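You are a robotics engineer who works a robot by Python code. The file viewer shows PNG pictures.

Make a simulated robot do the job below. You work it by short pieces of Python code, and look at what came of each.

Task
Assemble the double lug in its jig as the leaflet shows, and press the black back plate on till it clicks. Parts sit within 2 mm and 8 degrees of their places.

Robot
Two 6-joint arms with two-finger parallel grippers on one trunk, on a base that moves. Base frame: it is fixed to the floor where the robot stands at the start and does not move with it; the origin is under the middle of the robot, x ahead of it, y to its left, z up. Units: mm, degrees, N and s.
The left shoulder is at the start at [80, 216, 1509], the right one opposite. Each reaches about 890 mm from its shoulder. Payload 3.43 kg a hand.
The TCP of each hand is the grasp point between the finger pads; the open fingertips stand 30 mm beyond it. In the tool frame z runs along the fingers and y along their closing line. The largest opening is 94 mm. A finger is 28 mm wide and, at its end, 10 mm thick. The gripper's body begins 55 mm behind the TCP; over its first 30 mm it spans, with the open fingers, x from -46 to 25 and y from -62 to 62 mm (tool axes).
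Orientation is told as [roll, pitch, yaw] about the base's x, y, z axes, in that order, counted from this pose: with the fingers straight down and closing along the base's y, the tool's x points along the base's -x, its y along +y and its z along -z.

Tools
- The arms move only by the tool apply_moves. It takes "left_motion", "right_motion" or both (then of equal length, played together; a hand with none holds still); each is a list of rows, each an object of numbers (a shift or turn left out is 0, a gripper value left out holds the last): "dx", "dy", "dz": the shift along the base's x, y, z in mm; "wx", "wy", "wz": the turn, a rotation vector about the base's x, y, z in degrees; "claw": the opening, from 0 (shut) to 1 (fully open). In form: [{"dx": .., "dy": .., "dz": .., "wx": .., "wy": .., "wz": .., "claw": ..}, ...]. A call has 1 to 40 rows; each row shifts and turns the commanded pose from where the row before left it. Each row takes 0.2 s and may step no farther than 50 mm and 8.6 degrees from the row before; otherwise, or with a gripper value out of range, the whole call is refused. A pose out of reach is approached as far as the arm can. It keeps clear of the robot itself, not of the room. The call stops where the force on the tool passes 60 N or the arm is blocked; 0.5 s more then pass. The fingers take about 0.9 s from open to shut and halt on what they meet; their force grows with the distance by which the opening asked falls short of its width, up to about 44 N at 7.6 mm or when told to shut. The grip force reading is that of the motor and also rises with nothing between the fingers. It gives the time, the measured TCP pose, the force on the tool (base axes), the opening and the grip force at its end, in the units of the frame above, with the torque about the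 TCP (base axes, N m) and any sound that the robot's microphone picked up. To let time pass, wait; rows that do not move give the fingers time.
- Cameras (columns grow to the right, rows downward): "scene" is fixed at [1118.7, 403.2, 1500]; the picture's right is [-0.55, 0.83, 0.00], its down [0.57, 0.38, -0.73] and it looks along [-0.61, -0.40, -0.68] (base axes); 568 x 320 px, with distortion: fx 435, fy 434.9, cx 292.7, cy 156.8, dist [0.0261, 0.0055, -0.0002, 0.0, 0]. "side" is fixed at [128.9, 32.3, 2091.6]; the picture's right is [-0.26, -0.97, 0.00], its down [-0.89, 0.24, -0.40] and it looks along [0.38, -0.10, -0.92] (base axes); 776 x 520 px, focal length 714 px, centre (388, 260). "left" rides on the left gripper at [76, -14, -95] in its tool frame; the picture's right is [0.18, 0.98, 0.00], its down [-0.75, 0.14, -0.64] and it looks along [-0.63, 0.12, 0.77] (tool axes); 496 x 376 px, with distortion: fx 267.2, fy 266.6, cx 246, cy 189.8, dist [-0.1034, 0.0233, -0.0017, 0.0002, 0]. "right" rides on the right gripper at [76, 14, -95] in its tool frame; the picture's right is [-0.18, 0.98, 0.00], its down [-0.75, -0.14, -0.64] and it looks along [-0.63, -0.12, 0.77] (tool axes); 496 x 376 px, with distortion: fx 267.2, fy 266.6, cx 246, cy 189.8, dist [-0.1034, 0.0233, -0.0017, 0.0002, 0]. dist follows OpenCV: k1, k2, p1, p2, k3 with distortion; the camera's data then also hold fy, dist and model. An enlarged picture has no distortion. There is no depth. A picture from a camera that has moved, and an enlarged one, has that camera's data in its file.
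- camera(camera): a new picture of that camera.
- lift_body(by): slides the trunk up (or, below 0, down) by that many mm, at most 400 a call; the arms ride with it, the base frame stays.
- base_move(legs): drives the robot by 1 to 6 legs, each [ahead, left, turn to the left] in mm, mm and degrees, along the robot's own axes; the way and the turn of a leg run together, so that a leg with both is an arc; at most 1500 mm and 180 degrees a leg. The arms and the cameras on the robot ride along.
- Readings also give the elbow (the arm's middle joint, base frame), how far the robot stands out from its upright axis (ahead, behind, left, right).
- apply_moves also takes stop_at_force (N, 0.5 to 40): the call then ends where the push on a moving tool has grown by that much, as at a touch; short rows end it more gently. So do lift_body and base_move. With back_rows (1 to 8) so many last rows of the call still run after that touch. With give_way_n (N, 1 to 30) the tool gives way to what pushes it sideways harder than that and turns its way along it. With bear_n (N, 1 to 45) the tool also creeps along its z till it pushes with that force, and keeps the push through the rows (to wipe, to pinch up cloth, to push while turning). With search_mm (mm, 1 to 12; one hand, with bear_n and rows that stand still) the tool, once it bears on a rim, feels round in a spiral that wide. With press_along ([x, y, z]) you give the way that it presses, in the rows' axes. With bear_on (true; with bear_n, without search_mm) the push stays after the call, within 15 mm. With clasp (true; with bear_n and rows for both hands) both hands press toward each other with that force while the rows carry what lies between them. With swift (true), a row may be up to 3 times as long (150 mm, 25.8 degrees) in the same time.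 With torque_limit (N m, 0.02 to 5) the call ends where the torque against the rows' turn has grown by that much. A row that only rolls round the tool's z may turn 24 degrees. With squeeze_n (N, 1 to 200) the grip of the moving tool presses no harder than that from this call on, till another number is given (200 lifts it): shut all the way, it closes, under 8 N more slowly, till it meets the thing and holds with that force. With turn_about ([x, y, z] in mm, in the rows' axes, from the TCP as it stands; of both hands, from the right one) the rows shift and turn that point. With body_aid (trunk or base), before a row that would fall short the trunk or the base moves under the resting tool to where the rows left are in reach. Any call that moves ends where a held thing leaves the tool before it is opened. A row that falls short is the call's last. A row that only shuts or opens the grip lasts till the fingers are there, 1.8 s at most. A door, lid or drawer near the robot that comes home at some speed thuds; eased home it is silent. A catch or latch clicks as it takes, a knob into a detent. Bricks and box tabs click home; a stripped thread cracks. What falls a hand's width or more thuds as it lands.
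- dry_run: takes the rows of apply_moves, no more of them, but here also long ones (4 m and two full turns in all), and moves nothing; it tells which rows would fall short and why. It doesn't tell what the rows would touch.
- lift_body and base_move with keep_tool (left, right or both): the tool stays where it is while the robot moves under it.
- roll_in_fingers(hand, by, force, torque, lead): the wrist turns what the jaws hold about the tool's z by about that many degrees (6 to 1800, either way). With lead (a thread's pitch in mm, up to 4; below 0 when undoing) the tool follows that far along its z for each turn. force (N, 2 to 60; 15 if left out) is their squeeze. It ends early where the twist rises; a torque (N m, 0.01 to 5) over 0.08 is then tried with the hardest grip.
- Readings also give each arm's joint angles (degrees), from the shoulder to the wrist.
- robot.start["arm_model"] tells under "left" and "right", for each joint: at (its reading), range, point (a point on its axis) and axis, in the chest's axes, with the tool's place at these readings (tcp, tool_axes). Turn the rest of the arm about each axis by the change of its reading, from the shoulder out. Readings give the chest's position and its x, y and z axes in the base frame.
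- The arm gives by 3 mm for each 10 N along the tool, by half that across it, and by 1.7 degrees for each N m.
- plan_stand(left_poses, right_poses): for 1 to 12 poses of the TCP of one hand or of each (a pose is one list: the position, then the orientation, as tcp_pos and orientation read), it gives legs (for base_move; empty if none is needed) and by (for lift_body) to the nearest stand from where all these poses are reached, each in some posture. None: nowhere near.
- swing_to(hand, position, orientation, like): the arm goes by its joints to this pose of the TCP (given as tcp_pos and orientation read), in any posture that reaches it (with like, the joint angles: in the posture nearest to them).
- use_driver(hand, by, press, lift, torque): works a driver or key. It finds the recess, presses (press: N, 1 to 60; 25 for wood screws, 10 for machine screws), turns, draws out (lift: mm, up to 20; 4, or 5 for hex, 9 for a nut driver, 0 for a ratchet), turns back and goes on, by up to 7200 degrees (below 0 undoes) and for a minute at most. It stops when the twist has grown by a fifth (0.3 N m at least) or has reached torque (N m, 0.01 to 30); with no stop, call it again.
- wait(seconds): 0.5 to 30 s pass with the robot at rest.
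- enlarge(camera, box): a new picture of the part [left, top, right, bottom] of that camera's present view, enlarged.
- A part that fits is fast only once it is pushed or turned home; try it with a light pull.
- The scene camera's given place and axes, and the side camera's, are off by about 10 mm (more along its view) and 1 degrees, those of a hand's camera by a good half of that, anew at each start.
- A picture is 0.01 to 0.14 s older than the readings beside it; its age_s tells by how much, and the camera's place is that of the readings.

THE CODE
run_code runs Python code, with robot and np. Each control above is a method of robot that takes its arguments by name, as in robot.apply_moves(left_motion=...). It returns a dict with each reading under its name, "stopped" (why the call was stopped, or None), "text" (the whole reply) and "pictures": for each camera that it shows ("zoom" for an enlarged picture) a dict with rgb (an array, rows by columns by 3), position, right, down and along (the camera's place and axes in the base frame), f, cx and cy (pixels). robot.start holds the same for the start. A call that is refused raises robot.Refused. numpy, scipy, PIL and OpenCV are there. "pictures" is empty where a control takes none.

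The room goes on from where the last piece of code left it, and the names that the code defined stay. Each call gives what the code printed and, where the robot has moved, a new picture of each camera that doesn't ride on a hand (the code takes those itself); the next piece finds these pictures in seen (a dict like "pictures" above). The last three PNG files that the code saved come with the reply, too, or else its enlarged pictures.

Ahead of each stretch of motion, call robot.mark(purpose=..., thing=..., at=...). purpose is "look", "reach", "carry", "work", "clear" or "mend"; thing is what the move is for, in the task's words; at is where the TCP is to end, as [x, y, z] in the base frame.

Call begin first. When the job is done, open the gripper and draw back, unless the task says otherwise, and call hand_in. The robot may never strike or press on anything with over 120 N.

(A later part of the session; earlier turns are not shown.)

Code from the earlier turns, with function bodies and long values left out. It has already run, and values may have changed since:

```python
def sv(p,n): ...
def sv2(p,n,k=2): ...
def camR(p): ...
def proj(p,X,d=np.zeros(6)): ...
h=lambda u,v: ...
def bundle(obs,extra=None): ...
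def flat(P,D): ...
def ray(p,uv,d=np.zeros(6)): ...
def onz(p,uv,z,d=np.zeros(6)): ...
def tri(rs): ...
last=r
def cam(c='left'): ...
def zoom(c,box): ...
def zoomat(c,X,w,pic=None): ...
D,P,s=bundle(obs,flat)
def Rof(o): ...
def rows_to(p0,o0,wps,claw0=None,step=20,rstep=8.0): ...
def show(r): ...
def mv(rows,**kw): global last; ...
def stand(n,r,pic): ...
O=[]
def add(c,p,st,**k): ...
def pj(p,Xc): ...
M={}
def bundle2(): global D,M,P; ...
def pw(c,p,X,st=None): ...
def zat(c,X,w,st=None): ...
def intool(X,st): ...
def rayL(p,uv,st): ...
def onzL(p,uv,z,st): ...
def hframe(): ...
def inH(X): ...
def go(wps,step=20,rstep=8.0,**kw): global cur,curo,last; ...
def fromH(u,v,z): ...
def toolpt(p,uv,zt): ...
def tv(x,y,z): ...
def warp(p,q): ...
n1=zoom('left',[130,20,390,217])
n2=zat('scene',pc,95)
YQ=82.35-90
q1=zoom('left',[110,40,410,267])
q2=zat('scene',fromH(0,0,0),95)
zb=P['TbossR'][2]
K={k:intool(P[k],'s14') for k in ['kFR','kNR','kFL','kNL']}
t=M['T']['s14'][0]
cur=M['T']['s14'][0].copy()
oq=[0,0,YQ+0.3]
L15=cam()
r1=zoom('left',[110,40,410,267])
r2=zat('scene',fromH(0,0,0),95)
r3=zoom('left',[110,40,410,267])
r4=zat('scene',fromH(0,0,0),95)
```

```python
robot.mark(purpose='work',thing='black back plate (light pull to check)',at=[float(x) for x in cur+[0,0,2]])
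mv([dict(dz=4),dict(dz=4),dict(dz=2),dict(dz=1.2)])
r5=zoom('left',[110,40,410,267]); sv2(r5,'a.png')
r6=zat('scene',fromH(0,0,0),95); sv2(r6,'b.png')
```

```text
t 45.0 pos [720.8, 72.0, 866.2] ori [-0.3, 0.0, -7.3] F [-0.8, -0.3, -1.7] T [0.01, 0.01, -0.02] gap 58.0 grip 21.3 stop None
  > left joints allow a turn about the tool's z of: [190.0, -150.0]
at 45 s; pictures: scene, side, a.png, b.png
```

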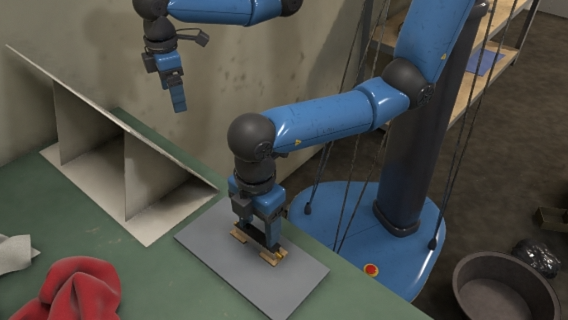

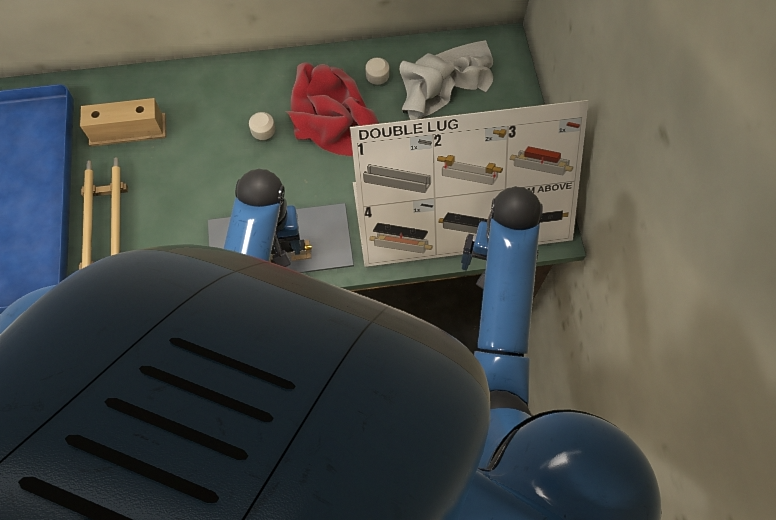

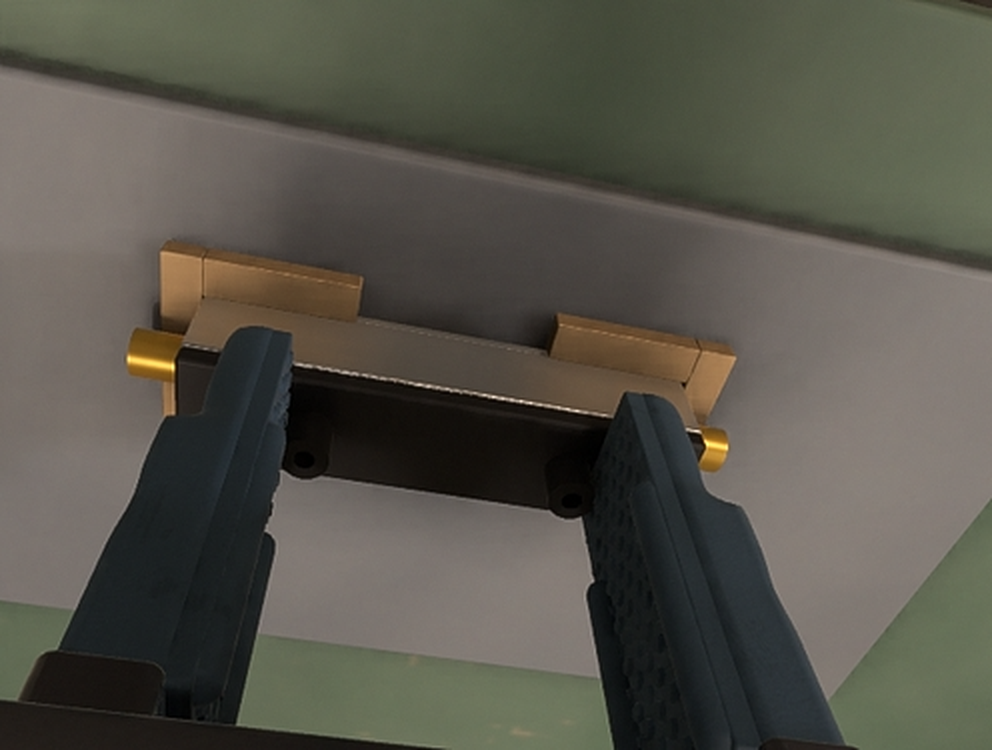

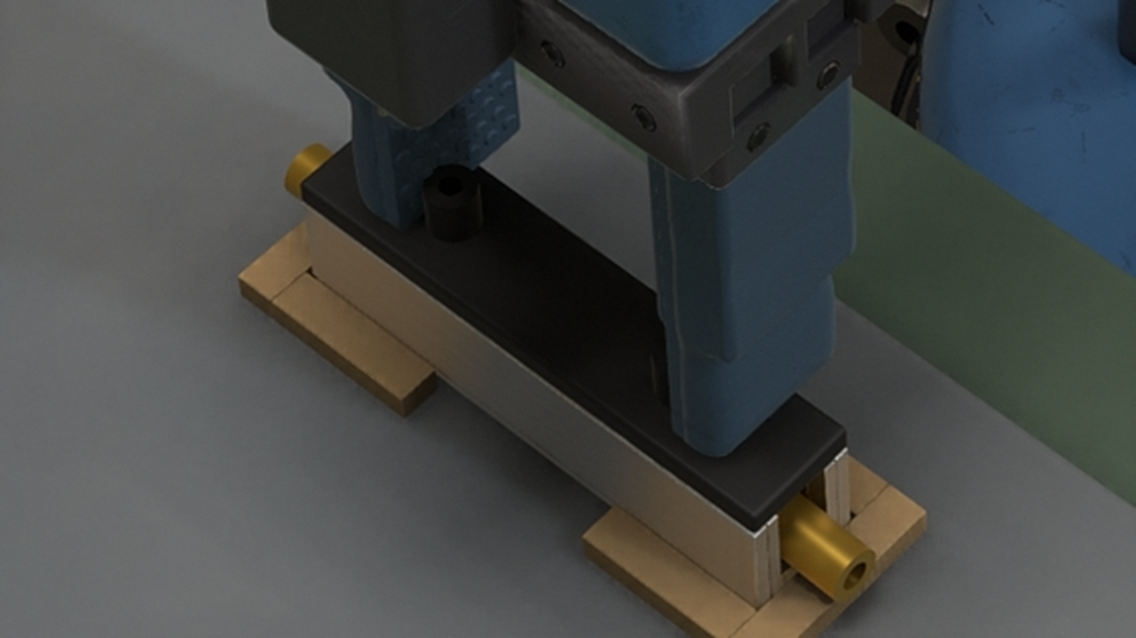

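```python
robot.mark(purpose='carry',thing='double lug, back down in its jig',at=[float(x) for x in cur])
mv([dict(dz=-1.2),dict(dz=-0.9)])
robot.mark(purpose='clear',thing='double lug',at=[float(x) for x in cur+[0,40,90]])
mv([dict(claw=72/94)])
mv([dict(dz=12),dict(dz=20,dy=4),dict(dz=24,dy=12),dict(dz=22,dy=14),dict(dz=12,dy=10)])
s1_=zat('scene',fromH(0,0,0),95); sv2(s1_,'a.png')
s2_=zoom('side',[228,218,328,285]); sv(s2_,'b.png')
s3_=zat('left',fromH(0,0,0),220); sv2(s3_,'c.png')
```

```text
t 45.5 pos [720.7, 72.5, 865.2] ori [-0.2, 0.0, -7.3] F [-0.8, 0.3, -0.2] T [0.09, -0.04, 0.02] gap 58.0 grip 21.6 stop None
  > left joints allow a turn about the tool's z of: [190.0, -150.0]
t 46.3 pos [720.4, 73.0, 865.1] ori [0.0, -0.1, -7.2] F [0.1, 0.1, 1.1] T [0.03, -0.02, 0.03] gap 71.7 grip 0.0 stop None
  > left joints allow a turn about the tool's z of: [190.0, -150.0]
t 47.9 pos [721.8, 113.3, 955.1] ori [-0.1, -0.1, -7.2] F [0.6, 1.0, -0.1] T [-0.01, -0.03, 0.04] gap 71.7 grip 0.0 stop None
  > left joints allow a turn about the tool's z of: [0.0, 0.0]
at 48 s; pictures: scene, side, a.png, b.png, c.png
```

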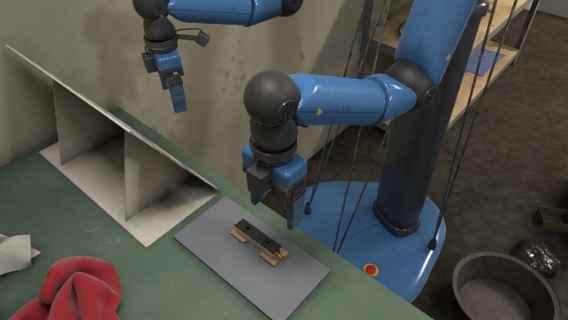

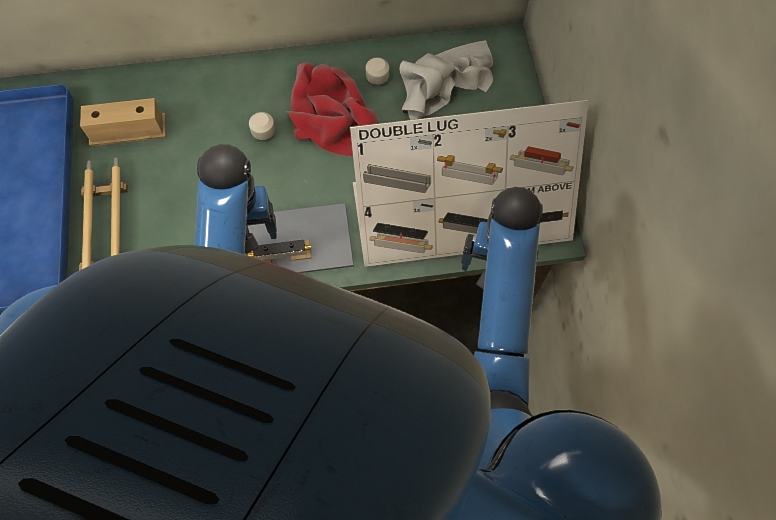

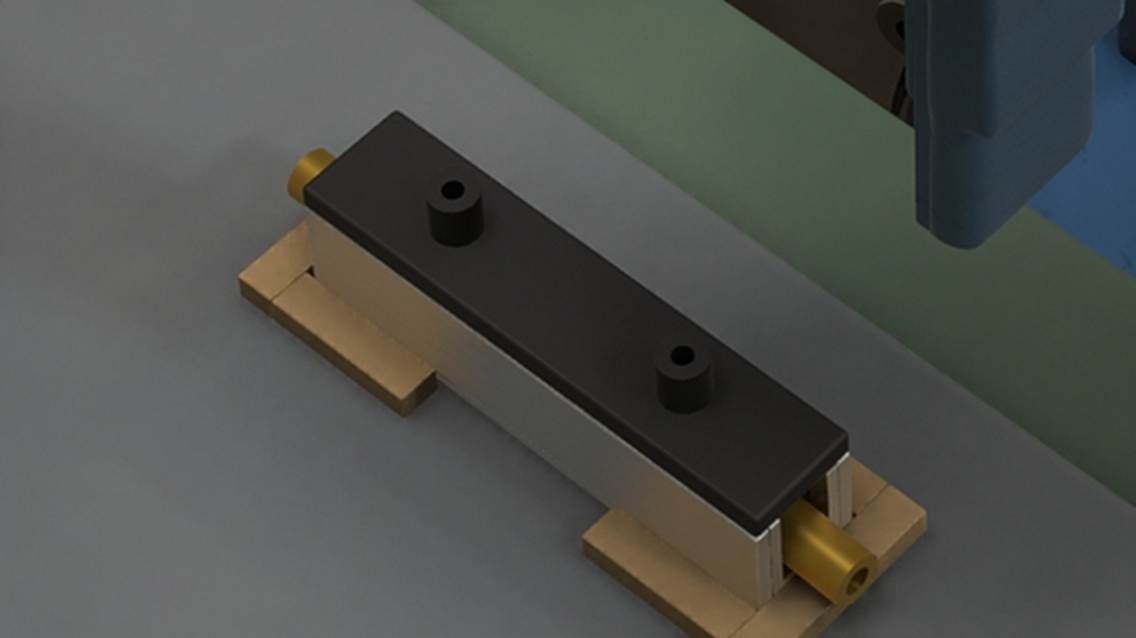

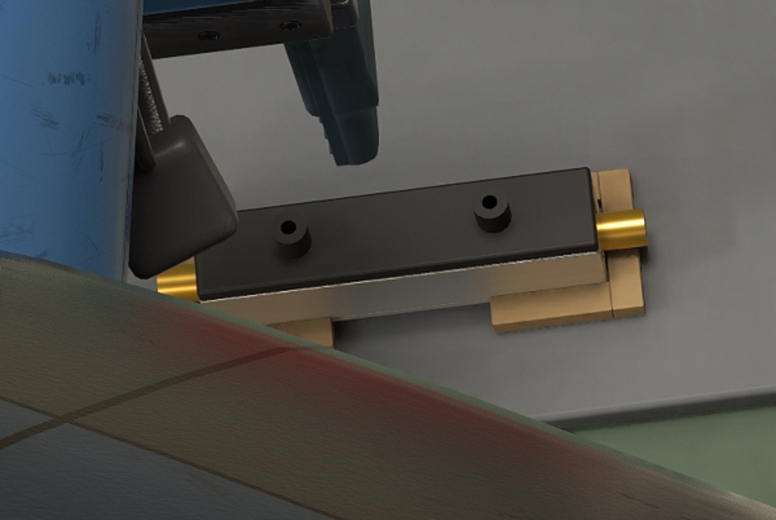

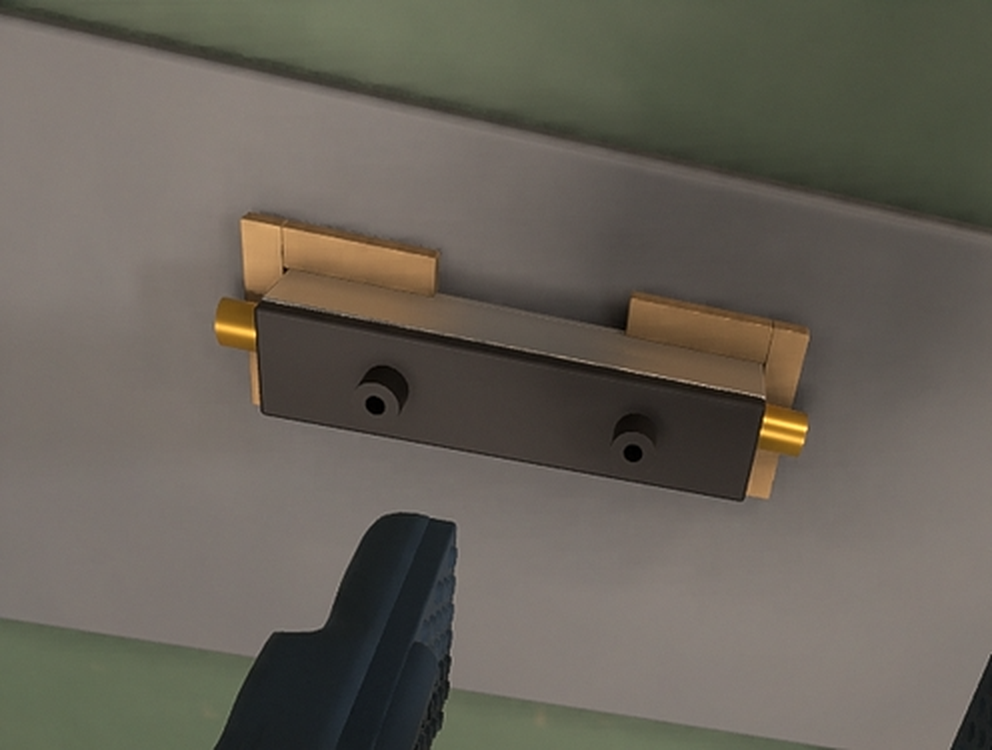

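Request:
hand_in()

```text
Handed in.
```

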